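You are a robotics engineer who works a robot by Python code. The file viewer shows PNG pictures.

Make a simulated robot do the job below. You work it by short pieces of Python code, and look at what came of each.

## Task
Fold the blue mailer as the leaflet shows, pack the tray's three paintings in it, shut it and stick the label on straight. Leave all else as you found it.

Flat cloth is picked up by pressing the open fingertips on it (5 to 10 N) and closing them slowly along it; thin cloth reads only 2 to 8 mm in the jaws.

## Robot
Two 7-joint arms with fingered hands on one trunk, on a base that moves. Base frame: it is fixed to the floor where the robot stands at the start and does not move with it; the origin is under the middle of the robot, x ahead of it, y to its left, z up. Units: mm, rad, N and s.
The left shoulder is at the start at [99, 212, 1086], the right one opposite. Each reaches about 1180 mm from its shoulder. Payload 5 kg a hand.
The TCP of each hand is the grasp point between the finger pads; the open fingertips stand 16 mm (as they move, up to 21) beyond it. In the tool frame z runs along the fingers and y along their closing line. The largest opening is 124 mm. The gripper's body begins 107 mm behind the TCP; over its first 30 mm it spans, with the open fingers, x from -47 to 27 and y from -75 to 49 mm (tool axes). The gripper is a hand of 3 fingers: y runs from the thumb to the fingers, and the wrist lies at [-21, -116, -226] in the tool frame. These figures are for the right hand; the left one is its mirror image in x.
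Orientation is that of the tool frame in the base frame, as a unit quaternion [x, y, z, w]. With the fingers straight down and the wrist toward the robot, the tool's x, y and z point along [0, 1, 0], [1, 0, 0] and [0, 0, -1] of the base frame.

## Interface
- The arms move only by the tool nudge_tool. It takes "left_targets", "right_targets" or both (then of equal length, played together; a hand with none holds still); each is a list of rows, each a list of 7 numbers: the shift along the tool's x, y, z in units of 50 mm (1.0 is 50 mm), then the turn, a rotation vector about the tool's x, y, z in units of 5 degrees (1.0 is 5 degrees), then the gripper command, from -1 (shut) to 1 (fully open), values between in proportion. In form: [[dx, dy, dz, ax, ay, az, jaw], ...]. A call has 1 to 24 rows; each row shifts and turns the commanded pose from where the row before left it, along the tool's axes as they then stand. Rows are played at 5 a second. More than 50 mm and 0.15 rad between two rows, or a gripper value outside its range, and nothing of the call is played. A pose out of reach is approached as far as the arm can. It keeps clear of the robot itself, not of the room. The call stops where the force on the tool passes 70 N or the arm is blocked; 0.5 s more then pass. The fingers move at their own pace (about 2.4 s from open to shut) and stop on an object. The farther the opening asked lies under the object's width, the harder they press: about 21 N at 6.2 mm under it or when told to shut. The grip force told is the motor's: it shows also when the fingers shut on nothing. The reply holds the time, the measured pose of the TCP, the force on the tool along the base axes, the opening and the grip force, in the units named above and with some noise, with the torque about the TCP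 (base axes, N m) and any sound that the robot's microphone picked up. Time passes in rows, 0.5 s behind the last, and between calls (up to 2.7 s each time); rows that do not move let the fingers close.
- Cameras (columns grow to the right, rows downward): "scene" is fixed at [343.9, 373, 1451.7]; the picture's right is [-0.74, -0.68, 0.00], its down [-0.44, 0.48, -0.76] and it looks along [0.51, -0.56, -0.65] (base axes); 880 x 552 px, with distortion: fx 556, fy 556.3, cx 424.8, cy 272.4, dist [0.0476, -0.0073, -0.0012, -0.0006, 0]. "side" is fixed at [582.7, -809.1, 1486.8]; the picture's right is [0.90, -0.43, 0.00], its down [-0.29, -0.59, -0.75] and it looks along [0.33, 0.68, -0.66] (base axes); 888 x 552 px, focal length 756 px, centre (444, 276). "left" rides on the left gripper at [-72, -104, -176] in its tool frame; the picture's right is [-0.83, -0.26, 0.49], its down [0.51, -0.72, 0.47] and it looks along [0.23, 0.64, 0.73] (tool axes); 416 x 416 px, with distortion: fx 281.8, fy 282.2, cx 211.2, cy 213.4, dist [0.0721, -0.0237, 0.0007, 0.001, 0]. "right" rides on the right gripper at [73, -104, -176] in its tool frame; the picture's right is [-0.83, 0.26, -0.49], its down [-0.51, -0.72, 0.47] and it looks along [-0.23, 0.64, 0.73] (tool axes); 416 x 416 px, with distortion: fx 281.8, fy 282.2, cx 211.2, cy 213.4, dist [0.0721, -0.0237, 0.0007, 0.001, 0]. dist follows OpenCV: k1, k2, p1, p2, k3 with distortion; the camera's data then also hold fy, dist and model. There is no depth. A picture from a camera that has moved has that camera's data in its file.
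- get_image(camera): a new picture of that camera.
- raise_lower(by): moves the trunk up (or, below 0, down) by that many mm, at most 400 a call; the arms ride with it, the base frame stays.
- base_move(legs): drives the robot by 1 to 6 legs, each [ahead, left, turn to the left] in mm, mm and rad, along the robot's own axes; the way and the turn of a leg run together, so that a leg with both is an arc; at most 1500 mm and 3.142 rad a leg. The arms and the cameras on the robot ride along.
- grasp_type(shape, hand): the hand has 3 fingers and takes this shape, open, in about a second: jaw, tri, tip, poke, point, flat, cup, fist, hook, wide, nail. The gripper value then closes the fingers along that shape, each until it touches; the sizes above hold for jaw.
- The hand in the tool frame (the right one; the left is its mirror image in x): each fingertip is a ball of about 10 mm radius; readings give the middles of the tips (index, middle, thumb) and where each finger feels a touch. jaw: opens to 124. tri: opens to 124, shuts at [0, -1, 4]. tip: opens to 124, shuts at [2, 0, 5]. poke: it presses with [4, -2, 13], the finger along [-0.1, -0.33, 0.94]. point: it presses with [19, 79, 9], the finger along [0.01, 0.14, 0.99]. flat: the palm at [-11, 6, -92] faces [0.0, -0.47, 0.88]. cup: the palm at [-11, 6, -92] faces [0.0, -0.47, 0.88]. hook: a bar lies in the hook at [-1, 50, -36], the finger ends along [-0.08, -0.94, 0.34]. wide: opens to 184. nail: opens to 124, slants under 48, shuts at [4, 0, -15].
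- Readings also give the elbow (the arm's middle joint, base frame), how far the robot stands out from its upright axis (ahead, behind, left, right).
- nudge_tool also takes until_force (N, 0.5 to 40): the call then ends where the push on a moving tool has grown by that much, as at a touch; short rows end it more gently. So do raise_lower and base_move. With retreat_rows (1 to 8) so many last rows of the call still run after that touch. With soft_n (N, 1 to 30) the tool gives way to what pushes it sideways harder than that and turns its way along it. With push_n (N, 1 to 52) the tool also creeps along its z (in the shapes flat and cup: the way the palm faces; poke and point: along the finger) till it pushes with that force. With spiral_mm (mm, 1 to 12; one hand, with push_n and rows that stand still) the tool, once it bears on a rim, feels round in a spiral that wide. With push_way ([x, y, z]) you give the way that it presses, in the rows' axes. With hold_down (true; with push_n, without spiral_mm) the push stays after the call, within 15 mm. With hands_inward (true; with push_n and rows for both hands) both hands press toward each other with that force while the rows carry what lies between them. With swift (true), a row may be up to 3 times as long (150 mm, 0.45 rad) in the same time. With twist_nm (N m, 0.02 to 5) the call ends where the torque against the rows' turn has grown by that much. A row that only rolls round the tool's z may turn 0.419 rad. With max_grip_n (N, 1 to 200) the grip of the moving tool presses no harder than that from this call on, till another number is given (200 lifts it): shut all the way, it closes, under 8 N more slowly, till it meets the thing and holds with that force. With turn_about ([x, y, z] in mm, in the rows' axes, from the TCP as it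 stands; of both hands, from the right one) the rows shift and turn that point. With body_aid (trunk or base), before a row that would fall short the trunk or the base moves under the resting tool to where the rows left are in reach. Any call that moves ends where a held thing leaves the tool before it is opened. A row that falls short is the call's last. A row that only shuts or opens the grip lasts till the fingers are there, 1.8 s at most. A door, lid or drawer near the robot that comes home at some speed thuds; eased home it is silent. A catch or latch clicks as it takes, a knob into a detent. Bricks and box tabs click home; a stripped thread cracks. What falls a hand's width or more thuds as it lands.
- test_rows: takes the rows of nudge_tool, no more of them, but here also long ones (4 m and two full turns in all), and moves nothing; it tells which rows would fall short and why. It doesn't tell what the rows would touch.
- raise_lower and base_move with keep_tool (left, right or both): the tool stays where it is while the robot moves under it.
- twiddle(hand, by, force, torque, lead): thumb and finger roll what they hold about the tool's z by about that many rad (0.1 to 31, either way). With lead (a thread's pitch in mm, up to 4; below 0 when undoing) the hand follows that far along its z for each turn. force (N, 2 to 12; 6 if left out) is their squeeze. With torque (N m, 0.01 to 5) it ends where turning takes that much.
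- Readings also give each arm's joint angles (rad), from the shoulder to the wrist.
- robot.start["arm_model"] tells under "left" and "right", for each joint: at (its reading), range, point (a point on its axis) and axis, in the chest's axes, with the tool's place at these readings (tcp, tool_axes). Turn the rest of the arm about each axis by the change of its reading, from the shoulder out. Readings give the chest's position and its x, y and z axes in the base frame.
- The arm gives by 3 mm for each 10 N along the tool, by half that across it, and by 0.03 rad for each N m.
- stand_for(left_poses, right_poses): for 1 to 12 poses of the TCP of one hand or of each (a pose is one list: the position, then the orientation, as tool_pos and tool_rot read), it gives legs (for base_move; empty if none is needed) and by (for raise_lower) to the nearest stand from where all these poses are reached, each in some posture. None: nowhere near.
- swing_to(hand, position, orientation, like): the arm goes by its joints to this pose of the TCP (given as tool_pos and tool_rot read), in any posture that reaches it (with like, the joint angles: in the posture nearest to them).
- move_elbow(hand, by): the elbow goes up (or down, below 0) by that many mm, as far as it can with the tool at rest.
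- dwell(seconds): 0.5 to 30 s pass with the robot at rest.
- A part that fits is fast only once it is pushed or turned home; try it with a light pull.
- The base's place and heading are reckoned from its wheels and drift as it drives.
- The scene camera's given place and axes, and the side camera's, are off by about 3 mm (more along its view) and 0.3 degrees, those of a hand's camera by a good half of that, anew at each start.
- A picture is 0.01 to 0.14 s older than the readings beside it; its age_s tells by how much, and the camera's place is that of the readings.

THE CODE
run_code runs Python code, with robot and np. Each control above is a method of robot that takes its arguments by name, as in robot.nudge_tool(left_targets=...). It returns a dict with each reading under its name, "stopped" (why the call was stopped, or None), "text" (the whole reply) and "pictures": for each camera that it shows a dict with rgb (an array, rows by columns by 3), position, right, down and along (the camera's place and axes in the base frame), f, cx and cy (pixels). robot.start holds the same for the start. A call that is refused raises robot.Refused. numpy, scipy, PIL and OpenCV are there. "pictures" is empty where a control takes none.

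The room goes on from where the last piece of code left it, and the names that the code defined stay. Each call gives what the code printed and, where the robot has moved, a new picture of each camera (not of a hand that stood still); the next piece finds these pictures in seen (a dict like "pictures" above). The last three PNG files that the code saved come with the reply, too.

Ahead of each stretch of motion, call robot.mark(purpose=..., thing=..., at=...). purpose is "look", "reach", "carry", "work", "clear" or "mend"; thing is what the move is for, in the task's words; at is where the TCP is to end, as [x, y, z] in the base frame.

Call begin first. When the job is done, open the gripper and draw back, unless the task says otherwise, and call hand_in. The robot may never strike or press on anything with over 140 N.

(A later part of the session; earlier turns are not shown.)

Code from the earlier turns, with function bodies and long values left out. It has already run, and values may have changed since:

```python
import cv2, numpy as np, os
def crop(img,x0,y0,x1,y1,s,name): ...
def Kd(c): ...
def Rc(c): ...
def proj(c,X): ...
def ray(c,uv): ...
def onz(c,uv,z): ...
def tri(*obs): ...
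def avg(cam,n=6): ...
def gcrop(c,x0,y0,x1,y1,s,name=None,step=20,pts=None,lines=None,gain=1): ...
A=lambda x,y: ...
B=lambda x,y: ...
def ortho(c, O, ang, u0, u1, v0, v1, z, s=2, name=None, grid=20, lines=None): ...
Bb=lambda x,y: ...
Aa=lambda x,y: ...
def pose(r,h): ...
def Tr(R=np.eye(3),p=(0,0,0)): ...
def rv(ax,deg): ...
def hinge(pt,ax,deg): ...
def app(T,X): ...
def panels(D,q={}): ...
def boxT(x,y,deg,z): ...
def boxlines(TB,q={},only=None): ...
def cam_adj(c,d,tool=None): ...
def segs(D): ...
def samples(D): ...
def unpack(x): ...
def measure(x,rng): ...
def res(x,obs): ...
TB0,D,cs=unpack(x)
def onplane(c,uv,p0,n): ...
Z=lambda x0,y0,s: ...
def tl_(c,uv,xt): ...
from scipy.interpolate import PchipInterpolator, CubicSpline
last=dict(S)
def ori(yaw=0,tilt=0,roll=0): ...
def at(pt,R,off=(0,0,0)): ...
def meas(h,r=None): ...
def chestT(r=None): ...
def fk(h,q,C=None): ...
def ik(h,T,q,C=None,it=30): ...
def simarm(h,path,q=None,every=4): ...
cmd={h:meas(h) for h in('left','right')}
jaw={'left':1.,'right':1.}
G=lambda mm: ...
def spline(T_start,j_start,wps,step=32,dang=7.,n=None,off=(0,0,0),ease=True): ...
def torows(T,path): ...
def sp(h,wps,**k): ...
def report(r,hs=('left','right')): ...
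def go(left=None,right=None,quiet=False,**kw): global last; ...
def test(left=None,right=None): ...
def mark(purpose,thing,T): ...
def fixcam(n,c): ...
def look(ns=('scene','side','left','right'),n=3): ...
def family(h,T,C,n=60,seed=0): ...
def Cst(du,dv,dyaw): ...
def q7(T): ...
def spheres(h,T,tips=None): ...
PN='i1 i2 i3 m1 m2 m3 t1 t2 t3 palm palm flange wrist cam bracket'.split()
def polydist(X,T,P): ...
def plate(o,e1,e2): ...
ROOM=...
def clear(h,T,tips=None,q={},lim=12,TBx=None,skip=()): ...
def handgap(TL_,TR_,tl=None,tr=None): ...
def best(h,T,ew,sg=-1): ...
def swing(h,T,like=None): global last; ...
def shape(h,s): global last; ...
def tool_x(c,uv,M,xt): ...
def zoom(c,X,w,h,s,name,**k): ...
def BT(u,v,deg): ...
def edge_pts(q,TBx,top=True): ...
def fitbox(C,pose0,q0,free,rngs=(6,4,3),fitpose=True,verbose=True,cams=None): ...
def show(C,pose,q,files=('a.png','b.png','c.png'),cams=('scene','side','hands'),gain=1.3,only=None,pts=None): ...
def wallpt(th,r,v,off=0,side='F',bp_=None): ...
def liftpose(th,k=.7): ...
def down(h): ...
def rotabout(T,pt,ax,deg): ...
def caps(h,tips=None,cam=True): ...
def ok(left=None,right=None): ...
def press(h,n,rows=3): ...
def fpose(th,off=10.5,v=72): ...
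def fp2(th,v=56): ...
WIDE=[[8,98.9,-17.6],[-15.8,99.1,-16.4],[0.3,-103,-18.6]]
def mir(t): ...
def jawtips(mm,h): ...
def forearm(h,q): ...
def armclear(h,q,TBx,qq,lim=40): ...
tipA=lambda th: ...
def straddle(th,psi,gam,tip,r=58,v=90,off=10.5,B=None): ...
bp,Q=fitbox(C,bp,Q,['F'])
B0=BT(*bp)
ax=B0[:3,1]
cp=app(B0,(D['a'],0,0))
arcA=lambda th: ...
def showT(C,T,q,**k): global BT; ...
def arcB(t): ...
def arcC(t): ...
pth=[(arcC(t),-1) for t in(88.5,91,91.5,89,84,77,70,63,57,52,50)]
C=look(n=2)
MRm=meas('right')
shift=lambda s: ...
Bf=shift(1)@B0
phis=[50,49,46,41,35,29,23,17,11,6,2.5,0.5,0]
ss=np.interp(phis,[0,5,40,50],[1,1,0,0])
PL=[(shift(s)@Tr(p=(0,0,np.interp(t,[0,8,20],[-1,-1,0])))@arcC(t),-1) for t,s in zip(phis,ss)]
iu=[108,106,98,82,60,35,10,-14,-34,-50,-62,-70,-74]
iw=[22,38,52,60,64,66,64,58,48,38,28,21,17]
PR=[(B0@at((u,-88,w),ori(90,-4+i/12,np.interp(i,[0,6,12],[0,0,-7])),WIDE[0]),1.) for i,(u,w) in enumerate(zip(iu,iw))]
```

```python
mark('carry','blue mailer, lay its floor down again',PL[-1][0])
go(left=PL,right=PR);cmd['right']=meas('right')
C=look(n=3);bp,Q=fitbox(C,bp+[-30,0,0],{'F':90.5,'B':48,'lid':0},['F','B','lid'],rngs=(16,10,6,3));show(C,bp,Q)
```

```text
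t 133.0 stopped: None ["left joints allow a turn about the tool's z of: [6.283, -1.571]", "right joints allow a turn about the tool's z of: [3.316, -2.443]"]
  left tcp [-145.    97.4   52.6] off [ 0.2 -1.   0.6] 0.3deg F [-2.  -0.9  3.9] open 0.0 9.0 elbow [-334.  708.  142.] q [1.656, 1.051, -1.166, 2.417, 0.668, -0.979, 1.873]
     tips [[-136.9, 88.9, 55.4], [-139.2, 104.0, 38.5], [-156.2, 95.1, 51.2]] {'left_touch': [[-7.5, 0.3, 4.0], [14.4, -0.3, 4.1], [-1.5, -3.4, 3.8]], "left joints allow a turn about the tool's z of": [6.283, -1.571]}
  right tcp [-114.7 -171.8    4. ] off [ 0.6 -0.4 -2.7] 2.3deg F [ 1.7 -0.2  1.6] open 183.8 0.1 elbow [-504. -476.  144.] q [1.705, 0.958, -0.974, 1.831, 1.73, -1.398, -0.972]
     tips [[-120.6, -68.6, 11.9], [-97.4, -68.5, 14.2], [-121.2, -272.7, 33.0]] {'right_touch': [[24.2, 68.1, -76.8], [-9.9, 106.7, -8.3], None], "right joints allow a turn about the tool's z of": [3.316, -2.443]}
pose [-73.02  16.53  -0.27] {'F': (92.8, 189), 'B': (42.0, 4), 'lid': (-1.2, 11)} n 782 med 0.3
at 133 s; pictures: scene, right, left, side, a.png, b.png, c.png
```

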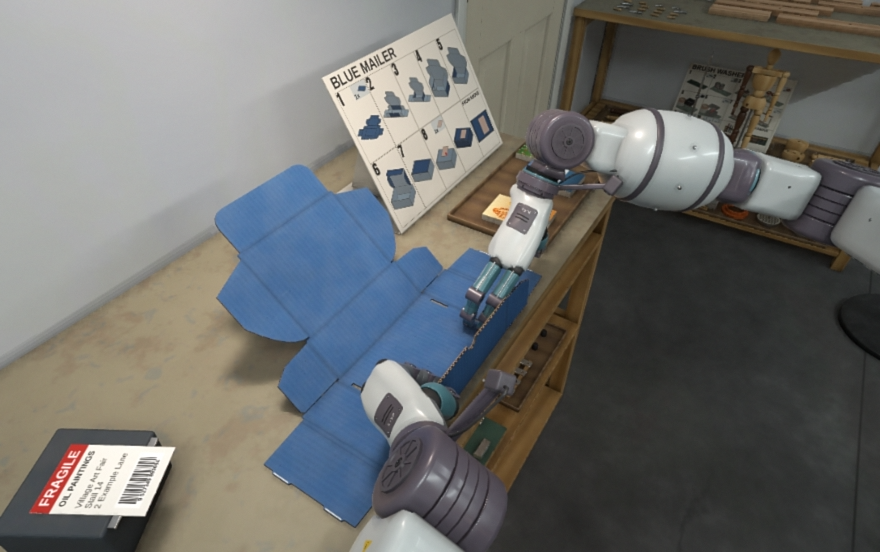

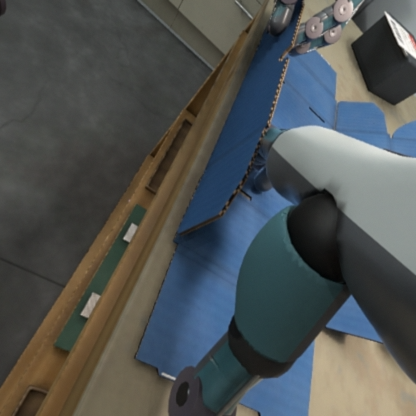

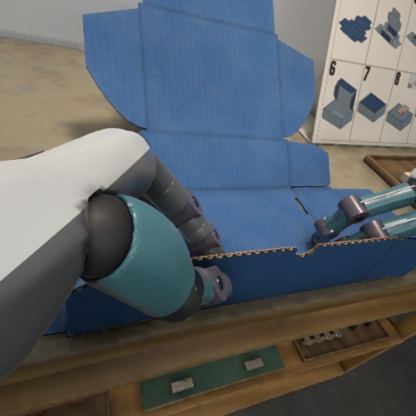

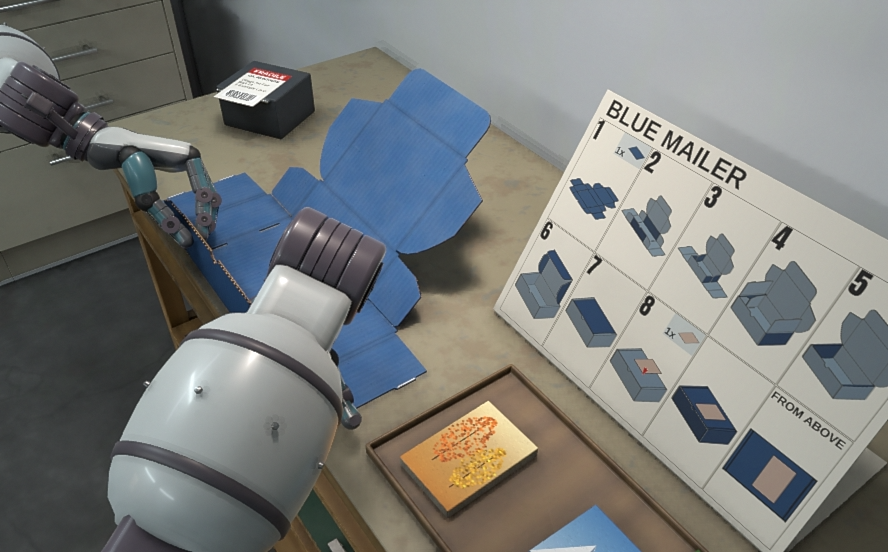

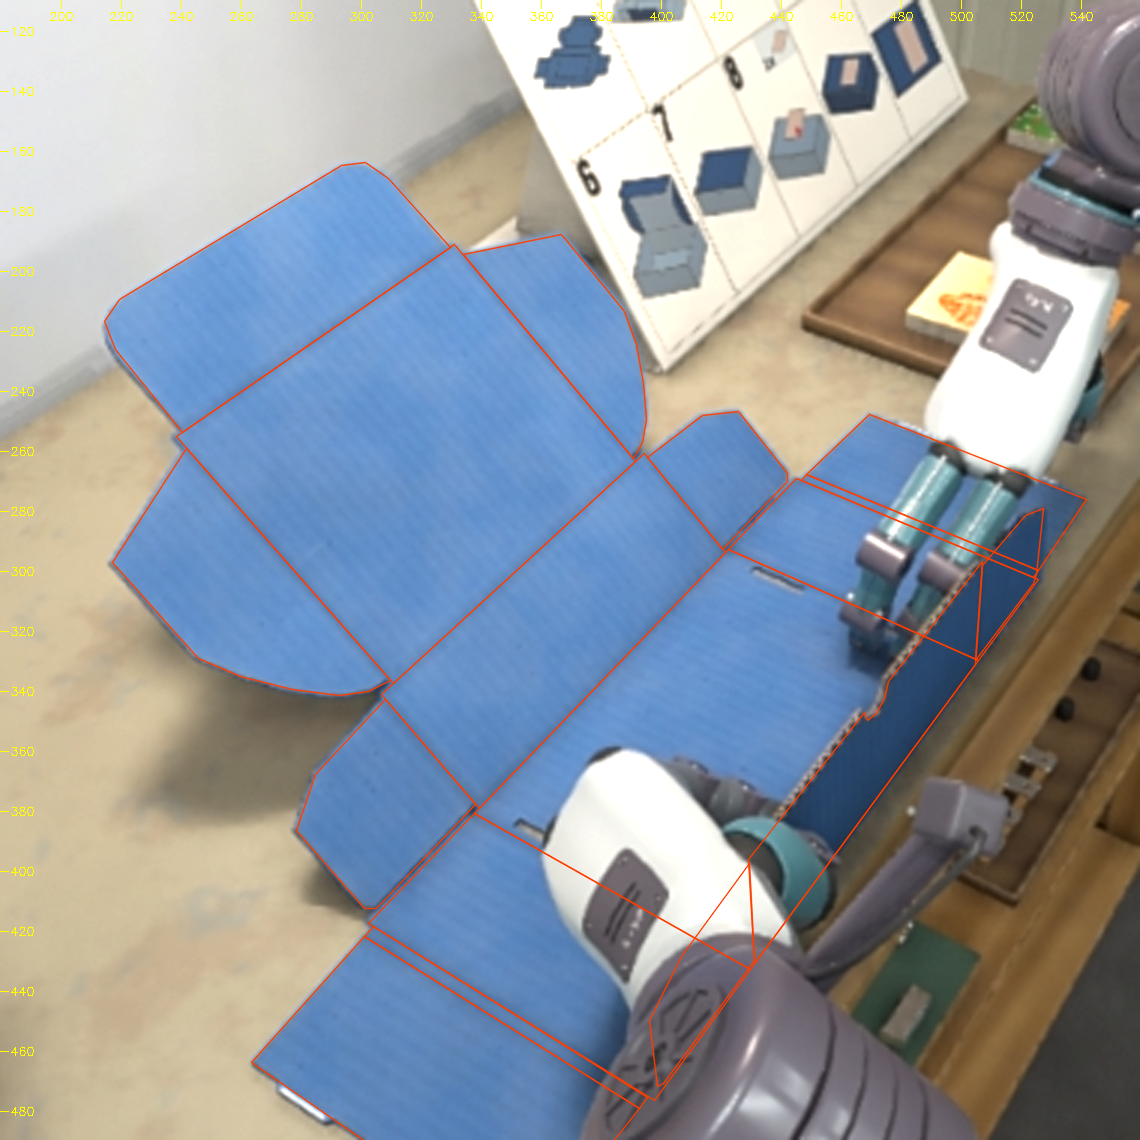

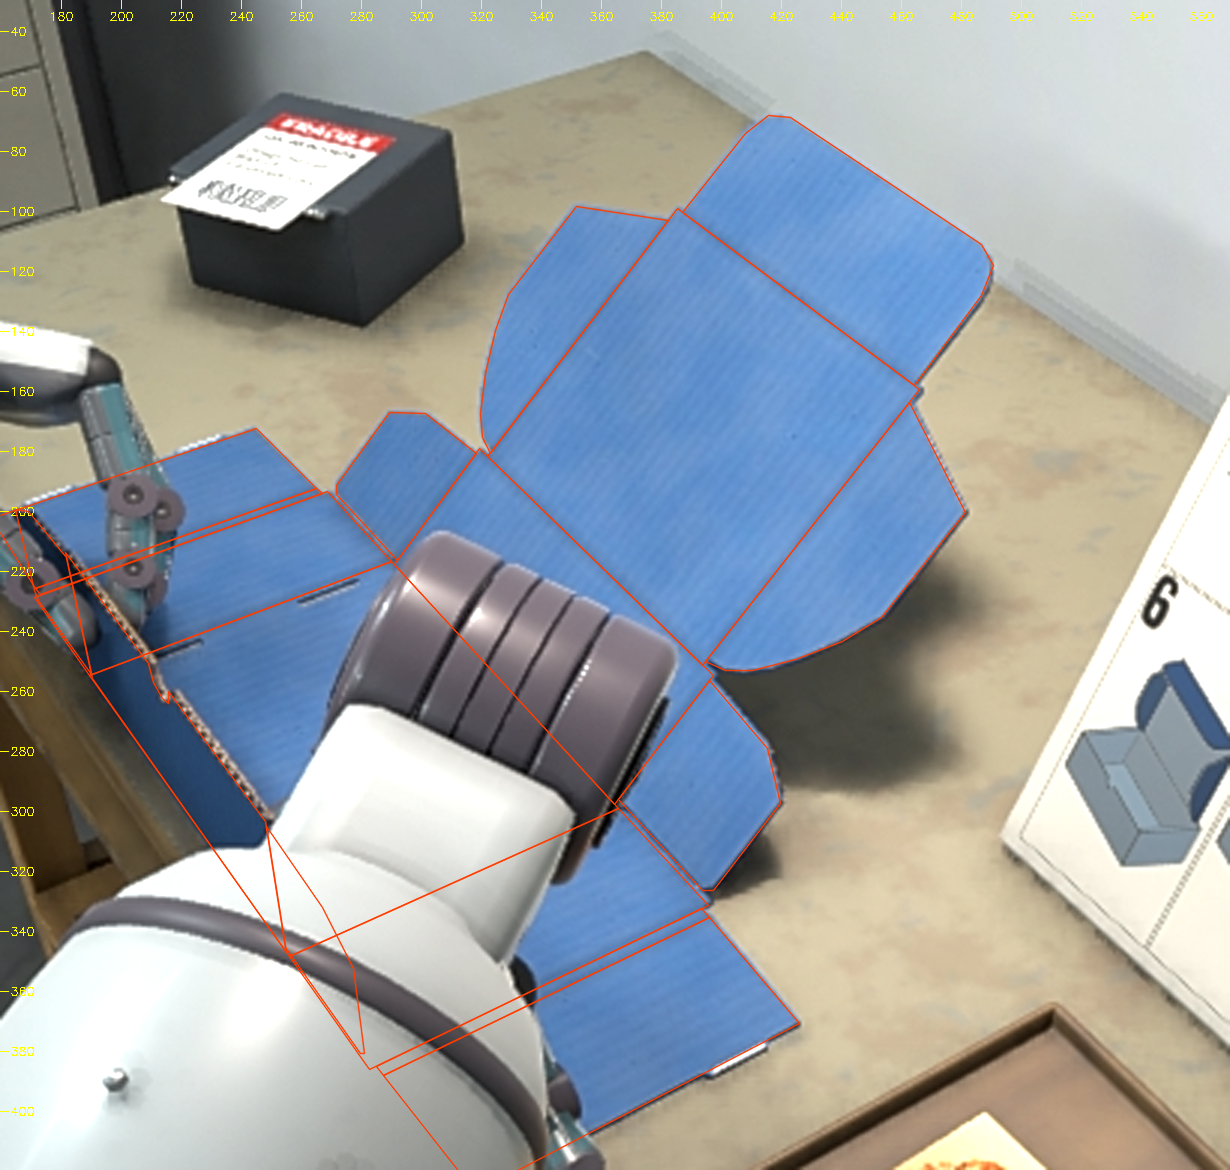

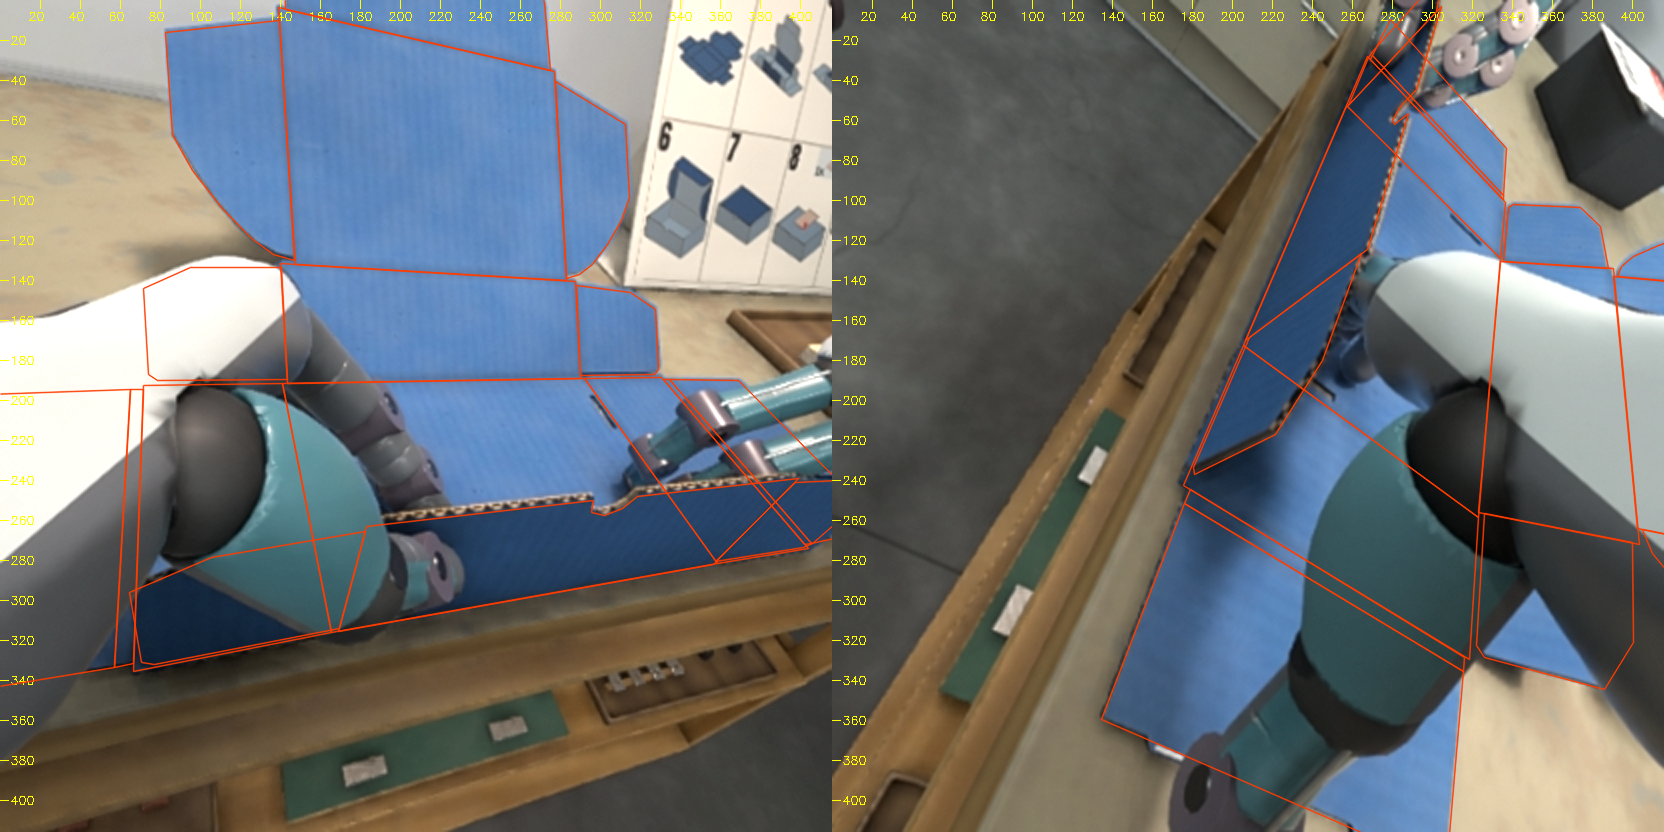

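```python
ML=meas('left');zs=Z(160,30,3)
for nm,pt,xt in(('iPIP',(133,495),-21),('mPIP',(168,510),4),('iDIP',(133,568),-20),('iMCP',(100,385),-12)): print(nm,tool_x(C['side'],zs(*pt),ML,xt))
for op in(0,44):
    print([(PN[i],b.round()) for i,(a,b,r) in enumerate(caps('left',jawtips(op,'left'))) if i<9])
B0=BT(*bp)
for op in(44,60):
  tj=jawtips(op,'left')
  for psi,gam,r_ in((30,22,60),(25,25,62),(20,25,62),(32,28,62)):
    T=straddle(38,psi,gam,tj[1],r=r_,v=92,B=B0);print(op,psi,gam,clear('left',T,tj,Q,TBx=B0,lim=14))
```

```text
iPIP [-21.   30.5 -40.6]
mPIP [  4.   46.9 -34.4]
iDIP [-20.   18.5 -10.6]
iMCP [-12.   37.7 -93.1]
[('i1', array([-10.,  32., -42.])), ('i2', array([ -9.,  18., -14.])), ('i3', array([-9., 10.,  4.])), ('m1', array([ 16.,  44., -42.])), ('m2', array([ 16.,  23., -13.])), ('m3', array([16., 10.,  5.])), ('t1', array([ -0., -38., -61.])), ('t2', array([  0., -21., -22.])), ('t3', array([  0., -10.,   3.]))]
[('i1', array([-10.,  52., -44.])), ('i2', array([ -9.,  39., -14.])), ('i3', array([-9., 32.,  4.])), ('m1', array([ 16.,  62., -45.])), ('m2', array([ 16.,  44., -13.])), ('m3', array([16., 32.,  5.])), ('t1', array([ -0., -50., -64.])), ('t2', array([  0., -37., -24.])), ('t3', array([  0., -32.,   3.]))]
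44 30 22 {'B': ('m3', 3.2), 'lid': ('m3', 7.2), 'eBL': ('m3', 8.3), 'dL': ('m3', 9.1), 'table': ('m1', 1.0)}
44 25 25 {'B': ('m3', 3.3), 'lid': ('m3', 6.2), 'eBL': ('m3', 8.4), 'dL': ('m3', 8.0), 'table': ('m1', 0.6)}
44 20 25 {'B': ('m3', 3.3), 'lid': ('m3', 6.2), 'eBL': ('m3', 8.4), 'dL': ('m3', 8.0), 'table': ('m1', -2.1)}
44 32 28 {'B': ('m3', 3.3), 'lid': ('m3', 6.2), 'eBL': ('m3', 8.4), 'dL': ('palm', 0.6), 'table': ('m1', 5.8)}
60 30 22 {'B': ('m3', 3.2), 'lid': ('m3', 7.2), 'eBL': ('m3', 8.3), 'dL': ('palm', 5.9), 'table': ('m1', 4.0)}
60 25 25 {'B': ('m3', 3.3), 'lid': ('m3', 6.2), 'eBL': ('m3', 8.4), 'dL': ('palm', 4.1), 'table': ('m1', 3.7)}
60 20 25 {'B': ('m3', 3.3), 'lid': ('m3', 6.2), 'eBL': ('m3', 8.4), 'dL': ('palm', 7.7), 'table': ('m1', 1.1)}
60 32 28 {'B': ('m3', 3.3), 'lid': ('m3', 6.2), 'eBL': ('m3', 8.4), 'dL': ('palm', -3.5), 'table': ('m1', 8.9)}
at 133 s; pictures: none, as the robot has not moved
```

```python
from scipy.optimize import minimize
def dists(h,T,tips,q,TBx,names=None,room=('table','disp','label','dispside','leaflet','tray')):
    X,r,ID=spheres(h,T,tips);out={}
    for n,(Tp,P) in panels(D,q).items():
        if names is None or n in names: out[n]=polydist(X,TBx@Tp,P)-r-1
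    for n in room: out[n]=polydist(X,*ROOM[n])-r
    return out,ID,X
def strad2(th,psi,gam,dl,r,v,tip,off=10.5):
    T=straddle(th,psi,gam,tip,r=r,v=v,off=off,B=B0);ps=np.radians(psi)
    return rotabout(T,app(T,tip),B0[:3,:3]@[np.cos(ps),0,np.sin(ps)],dl)
op=56;tj=jawtips(op,'left');sol={}
x0=np.array([32,24,0,61,95.])
for th in(38,55,72,90,108,124,138):
    qq={'F':91,'B':max(th,42)}
    def cost(x):
        T=strad2(th,*x,tj[1]);d,ID,X=dists('left',T,tj,qq,B0,names=('B','lid','eBL','dL','F','eFL','floor','oL','iL'),room=('table','disp','label'))
        c=0
        for n,v_ in d.items():
            v_=v_[ID!=5] if n in('B','lid','eBL','dL') else v_
            c+=np.clip(12-v_.min(),0,None)**2
        wr=app(T,(21,-116,-226))
        return c+((x[3]-61)/1.2)**2+((x[4]-95)/1.5)**2+(x[2]/6)**2+((x[0]-np.interp(th,[38,90,138],[32,76,100]))/4)**2+np.clip(140-wr[2],0,None)**2/60
    x0[0]=np.interp(th,[38,90,138],[32,76,100]);so=minimize(cost,x0,method='Nelder-Mead',options=dict(maxfev=260,initial_simplex=np.vstack([x0,x0+np.diag([5,4,5,2,2])])));x0=so.x.copy();sol[th]=so.x.copy()
    T=strad2(th,*so.x,tj[1]);print(th,so.x.round(1),app(T,(21,-116,-226)).round(),clear('left',T,tj,qq,TBx=B0,lim=11))
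```

```text
38 [28.  13.7 12.6 62.4 96.3] [ 11. 299. 231.] {'B': ('m3', 3.3), 'lid': ('m3', 6.0), 'eBL': ('m3', 5.9), 'dL': ('m3', 7.2), 'table': ('m1', 10.4)}
55 [29.3 23.5  1.3 61.  95.1] [ 47. 321. 226.] {'B': ('m3', -1.0), 'lid': ('m3', 2.9), 'eBL': ('m3', 3.2), 'dL': ('m3', 4.4)}
72 [45.5 24.   1.3 61.  95.1] [-17. 321. 231.] {'B': ('m3', -1.0), 'lid': ('m3', 2.9), 'eBL': ('m3', 3.2), 'dL': ('m3', 4.4)}
90 [62.6 21.3 -0.3 61.  95. ] [-84. 330. 203.] {'B': ('m3', -1.0), 'lid': ('m3', 2.8), 'eBL': ('m3', 3.2), 'dL': ('m3', 4.4)}
108 [77.6 23.9 -0.  61.  95. ] [-135.  325.  182.] {'B': ('m3', -1.0), 'lid': ('m3', 2.9), 'eBL': ('m3', 3.2), 'dL': ('m3', 4.4)}
124 [91.5 22.6 -1.1 61.1 95.2] [-172.  330.  137.] {'B': ('m3', -1.0), 'lid': ('m3', 2.8), 'eBL': ('m3', 3.1), 'dL': ('m3', 4.4)}
138 [103.2  21.8 -15.1  61.4  97.9] [-142.  364.  108.] {'B': ('m3', -1.0), 'lid': ('m3', 2.6), 'eBL': ('m3', 1.4), 'dL': ('m3', 4.0)}
at 133 s; pictures: none, as the robot has not moved
```

```python
KS=np.array([[38,28,15,12,62,96],[55,34,22,3,61,95],[72,48,23,1,61,95],[90,64,22,0,61,95],[108,78,22,-2,61,95],[124,91,22,-7,61,96],[140,102,22,-15,61,97]],float)
fS=PchipInterpolator(KS[:,0],KS[:,1:])
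def bpose(th): return strad2(th,*fS(np.clip(th,38,140)),tj[1])
TRh=B0@at((-41,-89,12),ori(90,-3,-2),WIDE[0])
mark('work','blue mailer floor, hold it down',TRh)
go(right=sp('right',[(Tr(p=(0,0,3))@TRh,1),(TRh,1)],n=3,off=WIDE[0],ease=False),quiet=True);press('right',18,5)
TS=bpose(38);back=lambda T,d:T@Tr(p=(0,0,-d))
g=G(op);M=cmd['left']
pl=[(M,G(14))]+spline(M,G(14),[(back(M,42),g),(Tr(p=(-25,0,12))@back(TS,105),g),(back(TS,70),g),(TS,g)],step=26)
pl=[(T,G(op)) for T,j in pl]
for i,(T,j) in enumerate(pl): print(i,T[:3,3].round(),clear('left',T,jawtips(min(op,10+10*i),'left'),Q,TBx=B0,lim=7))
qL=simarm('left',pl,every=50);print(armclear('left',qL,B0,Q),ok(pl))
```

```text
t 135.3 stopped: None ["right joints allow a turn about the tool's z of: [3.491, -2.269]"]
  right tcp [-106.8 -171.2   -6. ] off [0. 0. 0.] 0.0deg F [-0.2 -4.1 13.8] open 183.8 0.1 elbow [-488. -466.  132.] q [1.684, 0.922, -0.958, 1.73, 1.824, -1.435, -1.044]
     tips [[-115.5, -69.9, 11.6], [-91.7, -67.5, 13.5], [-108.7, -274.4, 14.7]] {'right_mean force': [0.53, -2.45, 10.04], 'right_still pressing with': 18, 'right_touch': [None, [-9.8, 108.2, -9.4], None], "right joints allow a turn about the tool's z of": [3.491, -2.269]}
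0 [-145.   98.   52.] {'F': ('t3', 0.4)}
1 [-145.  103.   57.] {'F': ('t3', 5.6)}
2 [-145.  112.   67.] {}
3 [-145.  120.   76.] {}
4 [-144.  129.   82.] {}
5 [-139.  138.   87.] {}
6 [-126.  148.   92.] {}
7 [-107.  158.   97.] {}
8 [-85. 168. 102.] {}
9 [-59. 178. 106.] {}
10 [-33. 187. 109.] {}
11 [ -7. 194. 112.] {}
12 [ 17. 200. 114.] {}
13 [ 36. 203. 115.] {}
14 [ 52. 201. 113.] {}
15 [ 65. 180.  98.] {}
16 [ 66. 157.  87.] {'eBL': ('m3', 5.0), 'dL': ('i3', 5.4)}
17 [ 64. 133.  78.] {'eBL': ('m3', 4.1)}
18 [ 60. 114.  73.] {'B': ('m3', 4.2), 'eBL': ('m3', 4.1), 'dL': ('m3', 7.0)}
19 [ 57. 105.  72.] {'B': ('m3', 3.3), 'lid': ('m3', 6.2), 'eBL': ('m3', 6.0)}
left 0 [ 1.66  1.05 -1.17  2.42  0.67 -0.98  1.87] err 0.000 elbow [-336.  709.  142.] wrist [-254.  277.  196.]
left 19 [ 1.82  0.86 -1.12  1.72  1.6  -1.09  2.08] err 0.000 elbow [-262.  636.  156.] wrist [ 16. 299. 230.]
{} True
at 135 s; pictures: scene, right, side
```

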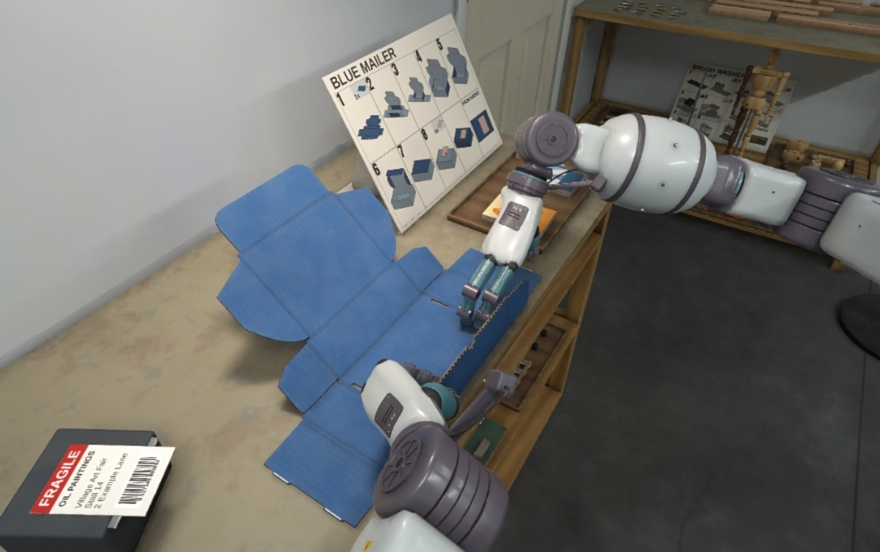

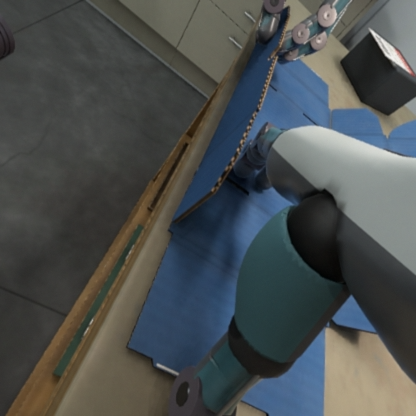

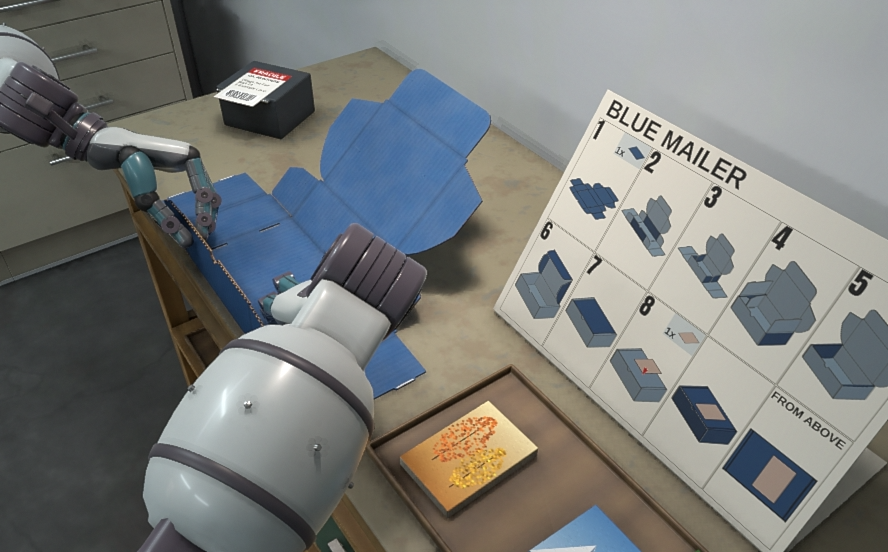

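```python
C=look()
show(C,bp,Q)
```

```text
at 135 s; pictures: a.png, b.png, c.png
```

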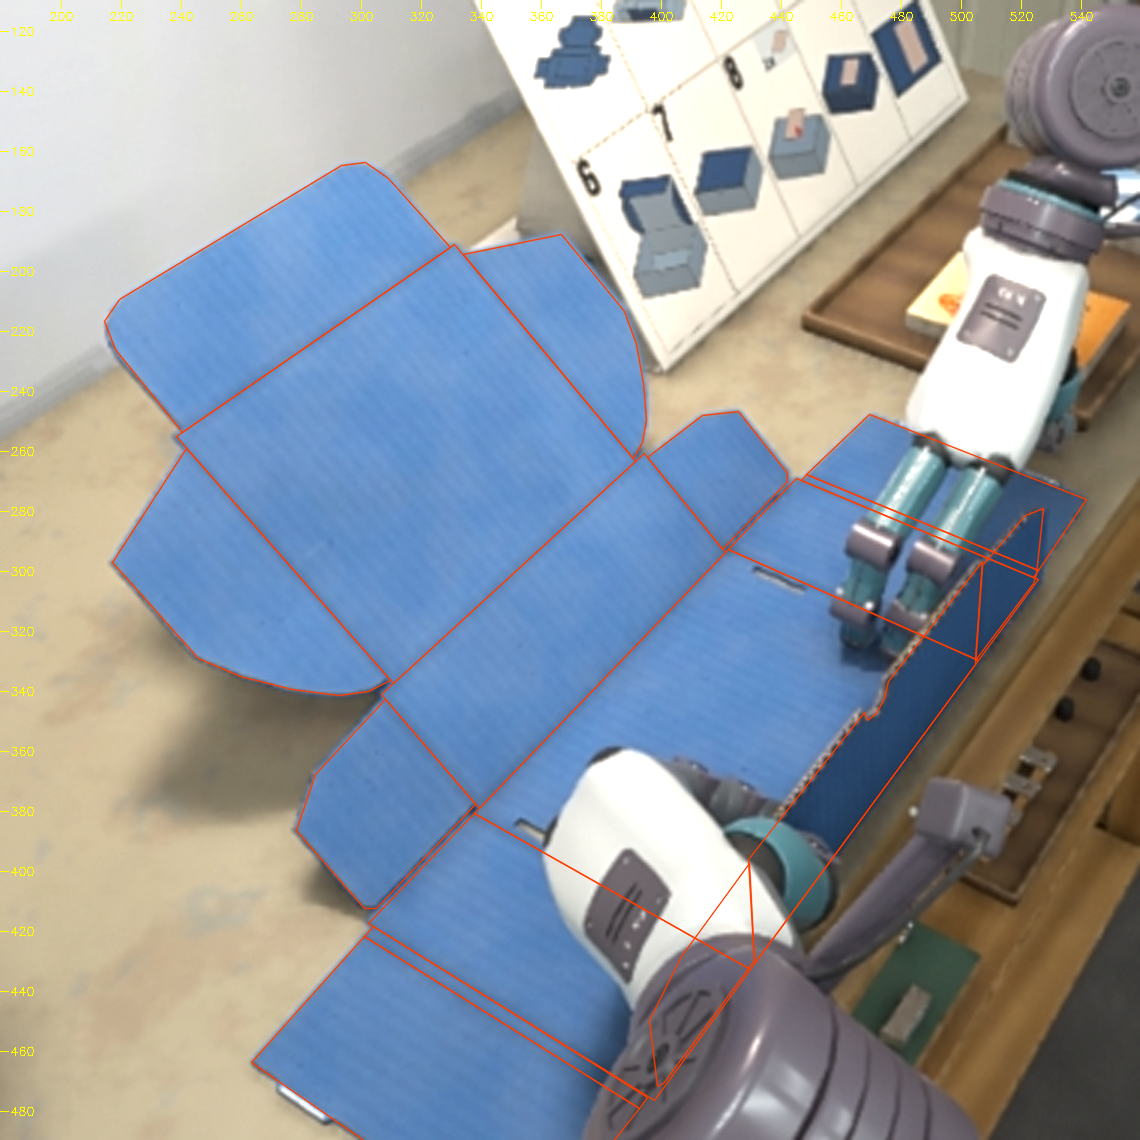

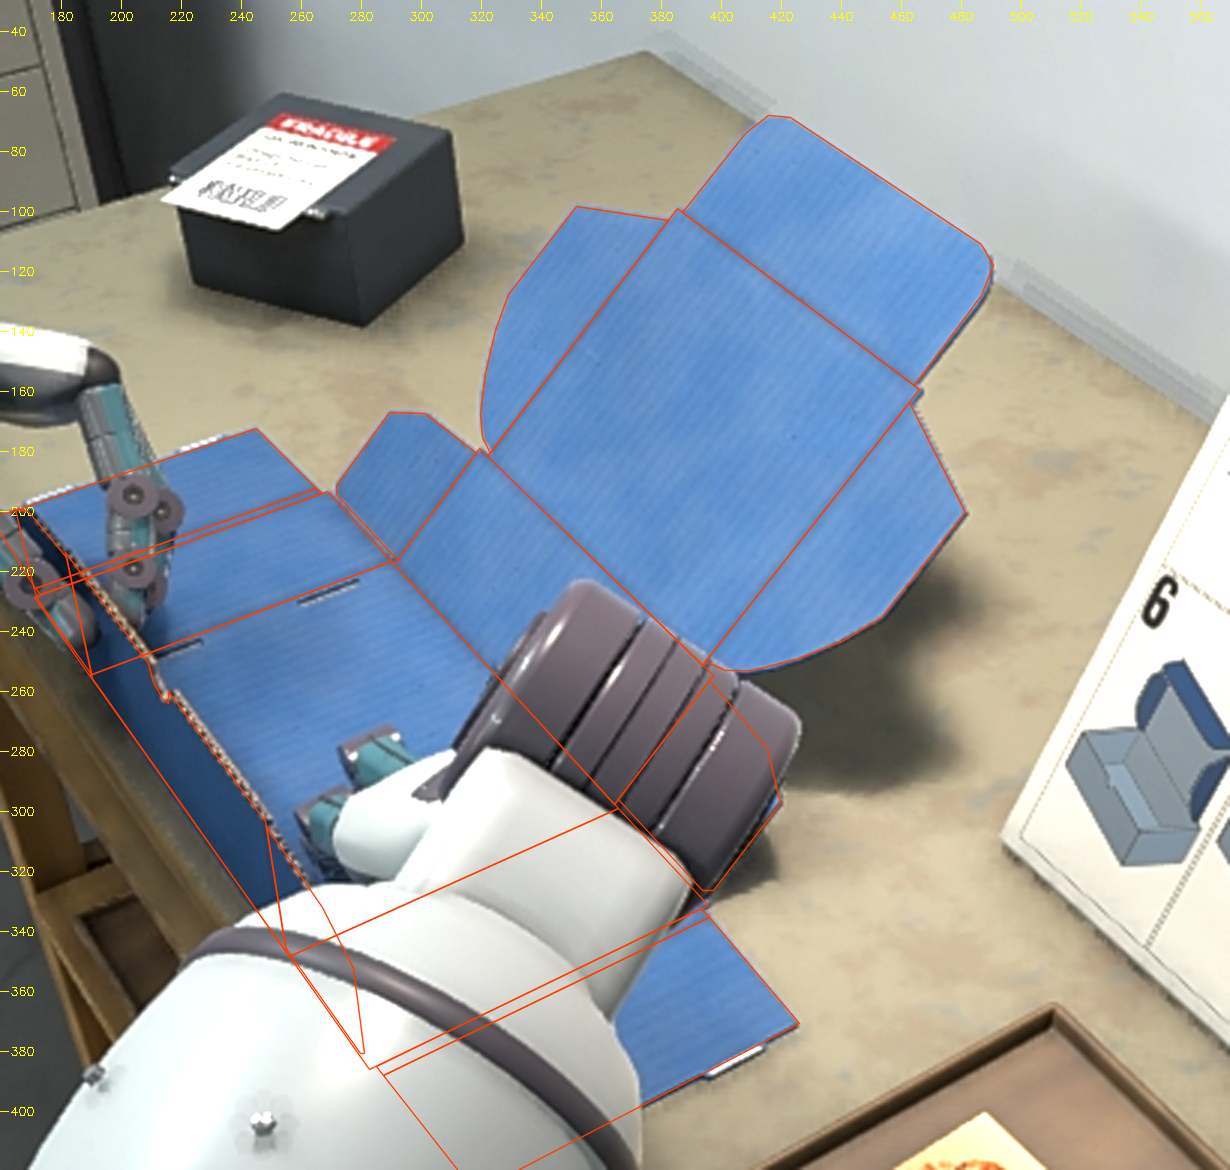

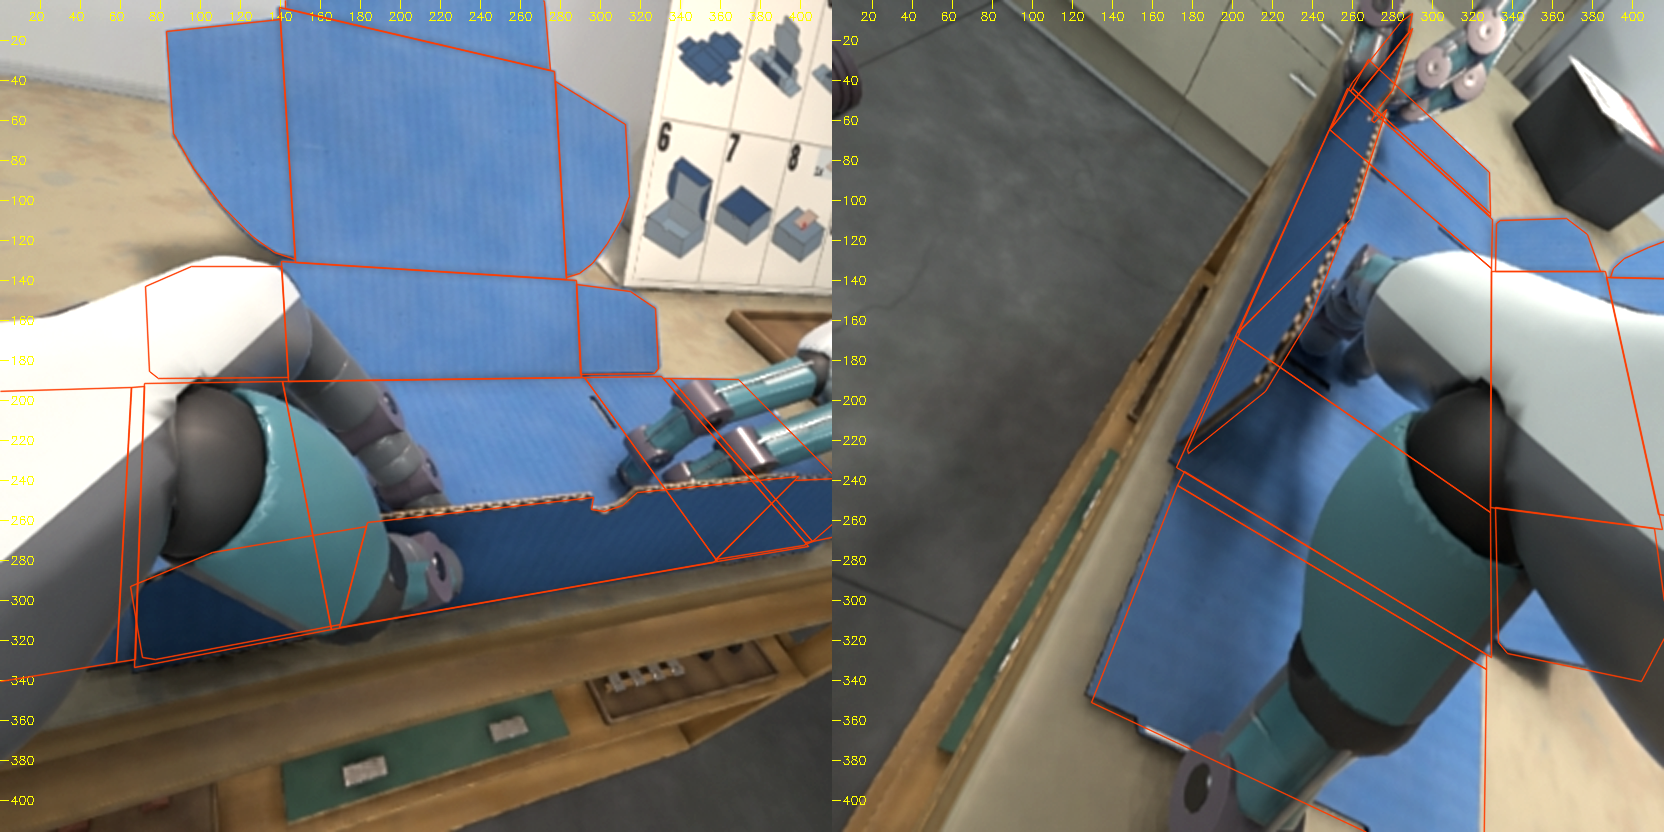

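```python
print(PN)
for i,(T,j) in enumerate(pl):
    mm=(j+1)*62
    print(i,T[:3,3].round(0),round(mm),clear('left',T,jawtips(mm,'left'),Q,TBx=B0,lim=10))
print(cmd['left'][:3,3],jaw)
for th in (38,60,90,110,125,137):
    T=bpose(th);print(th,fS(th).round(1),T[:3,3].round(),clear('left',T,tj,{**Q,'B':th},TBx=B0,lim=10))
```

```text
['i1', 'i2', 'i3', 'm1', 'm2', 'm3', 't1', 't2', 't3', 'palm', 'palm', 'flange', 'wrist', 'cam', 'bracket']
0 [-145.   98.   52.] 56 {}
1 [-145.  103.   57.] 56 {}
2 [-145.  112.   67.] 56 {}
3 [-145.  120.   76.] 56 {}
4 [-144.  129.   82.] 56 {}
5 [-139.  138.   87.] 56 {}
6 [-126.  148.   92.] 56 {}
7 [-107.  158.   97.] 56 {}
8 [-85. 168. 102.] 56 {}
9 [-59. 178. 106.] 56 {}
10 [-33. 187. 109.] 56 {}
11 [ -7. 194. 112.] 56 {}
12 [ 17. 200. 114.] 56 {}
13 [ 36. 203. 115.] 56 {}
14 [ 52. 201. 113.] 56 {}
15 [ 65. 180.  98.] 56 {'dL': ('i3', 8.5)}
16 [ 66. 157.  87.] 56 {'eBL': ('m3', 5.0), 'dL': ('i3', 5.4)}
17 [ 64. 133.  78.] 56 {'eBL': ('m3', 4.1), 'dL': ('m3', 7.8)}
18 [ 60. 114.  73.] 56 {'B': ('m3', 4.2), 'lid': ('m3', 7.3), 'eBL': ('m3', 4.1), 'dL': ('m3', 7.0)}
19 [ 57. 105.  72.] 56 {'B': ('m3', 3.3), 'lid': ('m3', 6.2), 'eBL': ('m3', 6.0), 'dL': ('m3', 7.3)}
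[-145.22711505   98.41466607   51.97833734] {'left': -1, 'right': 1.0}
38 [28. 15. 12. 62. 96.] [ 57. 105.  72.] {'B': ('m3', -1.0), 'lid': ('m3', 2.2), 'eBL': ('m3', 2.0), 'dL': ('m3', 3.6)}
60 [37.3 22.5  2.2 61.  95. ] [ 34. 108.  89.] {'B': ('m3', -1.0), 'lid': ('m3', 2.9), 'eBL': ('m3', 3.2), 'dL': ('m3', 4.4)}
90 [64. 22.  0. 61. 95.] [-12. 110.  94.] {'B': ('m3', -1.0), 'lid': ('m3', 2.9), 'eBL': ('m3', 3.2), 'dL': ('m3', 4.4)}
110 [79.6 22.  -2.4 61.  95. ] [-41. 112.  85.] {'B': ('m3', -1.0), 'lid': ('m3', 2.9), 'eBL': ('m3', 3.2), 'dL': ('m3', 4.4)}
125 [91.7 22.  -7.4 61.  96.1] [-61. 116.  73.] {'B': ('m3', -1.0), 'lid': ('m3', 2.9), 'eBL': ('m3', 2.5), 'dL': ('m3', 4.3)}
137 [100.1  22.  -13.3  61.   96.8] [-73. 121.  60.] {'B': ('m3', -1.0), 'lid': ('m3', 2.9), 'eBL': ('m3', 2.0), 'dL': ('m3', 4.3)}
at 135 s; pictures: none, as the robot has not moved
```

```python
mark('reach','back wall of the mailer',pl[-1][0])
r=go(left=[(cmd['left'],pl[0][1])]+pl)
report(r,['right'])
C=look()
bp,Q=fitbox(C,bp,Q,['F','B','lid'])
show(C,bp,Q)
```

```text
t 142.4 stopped: None ["left joints allow a turn about the tool's z of: [1.222, -1.745]"]
  left tcp [ 56.8 105.1  70.4] off [ 0.1  0.4 -1.3] 0.3deg F [-0.1  0.7  0.5] open 55.0 0.0 elbow [-258.  635.  155.] q [1.808, 0.852, -1.11, 1.721, 1.599, -1.093, 2.077]
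     tips [[80.9, 106.1, 39.4], [61.2, 112.1, 30.1], [38.4, 92.8, 103.4]] {"left joints allow a turn about the tool's z of": [1.222, -1.745]}
t 142.4 stopped: None ["left joints allow a turn about the tool's z of: [1.222, -1.745]"]
  right tcp [-107.7 -170.7   -6.8] off [-0.8  0.4 -0.8] 1.0deg F [-1.2 -2.6 18. ] open 183.8 0.0 elbow [-490. -468.  132.] q [1.676, 0.923, -0.951, 1.728, 1.833, -1.426, -1.054]
     tips [[-116.9, -69.7, 12.4], [-92.5, -68.9, 12.0], [-109.2, -274.3, 12.2]] {'right_still pressing with': 18, 'right_touch': [None, [-9.9, 106.0, -8.4], None]}
pose [-73.36  16.44  -0.36] {'F': (91.8, 138), 'B': (42.1, 2), 'lid': (-1.6, 11)} n 682 med 0.28
at 142 s; pictures: scene, left, side, a.png, b.png, c.png
```

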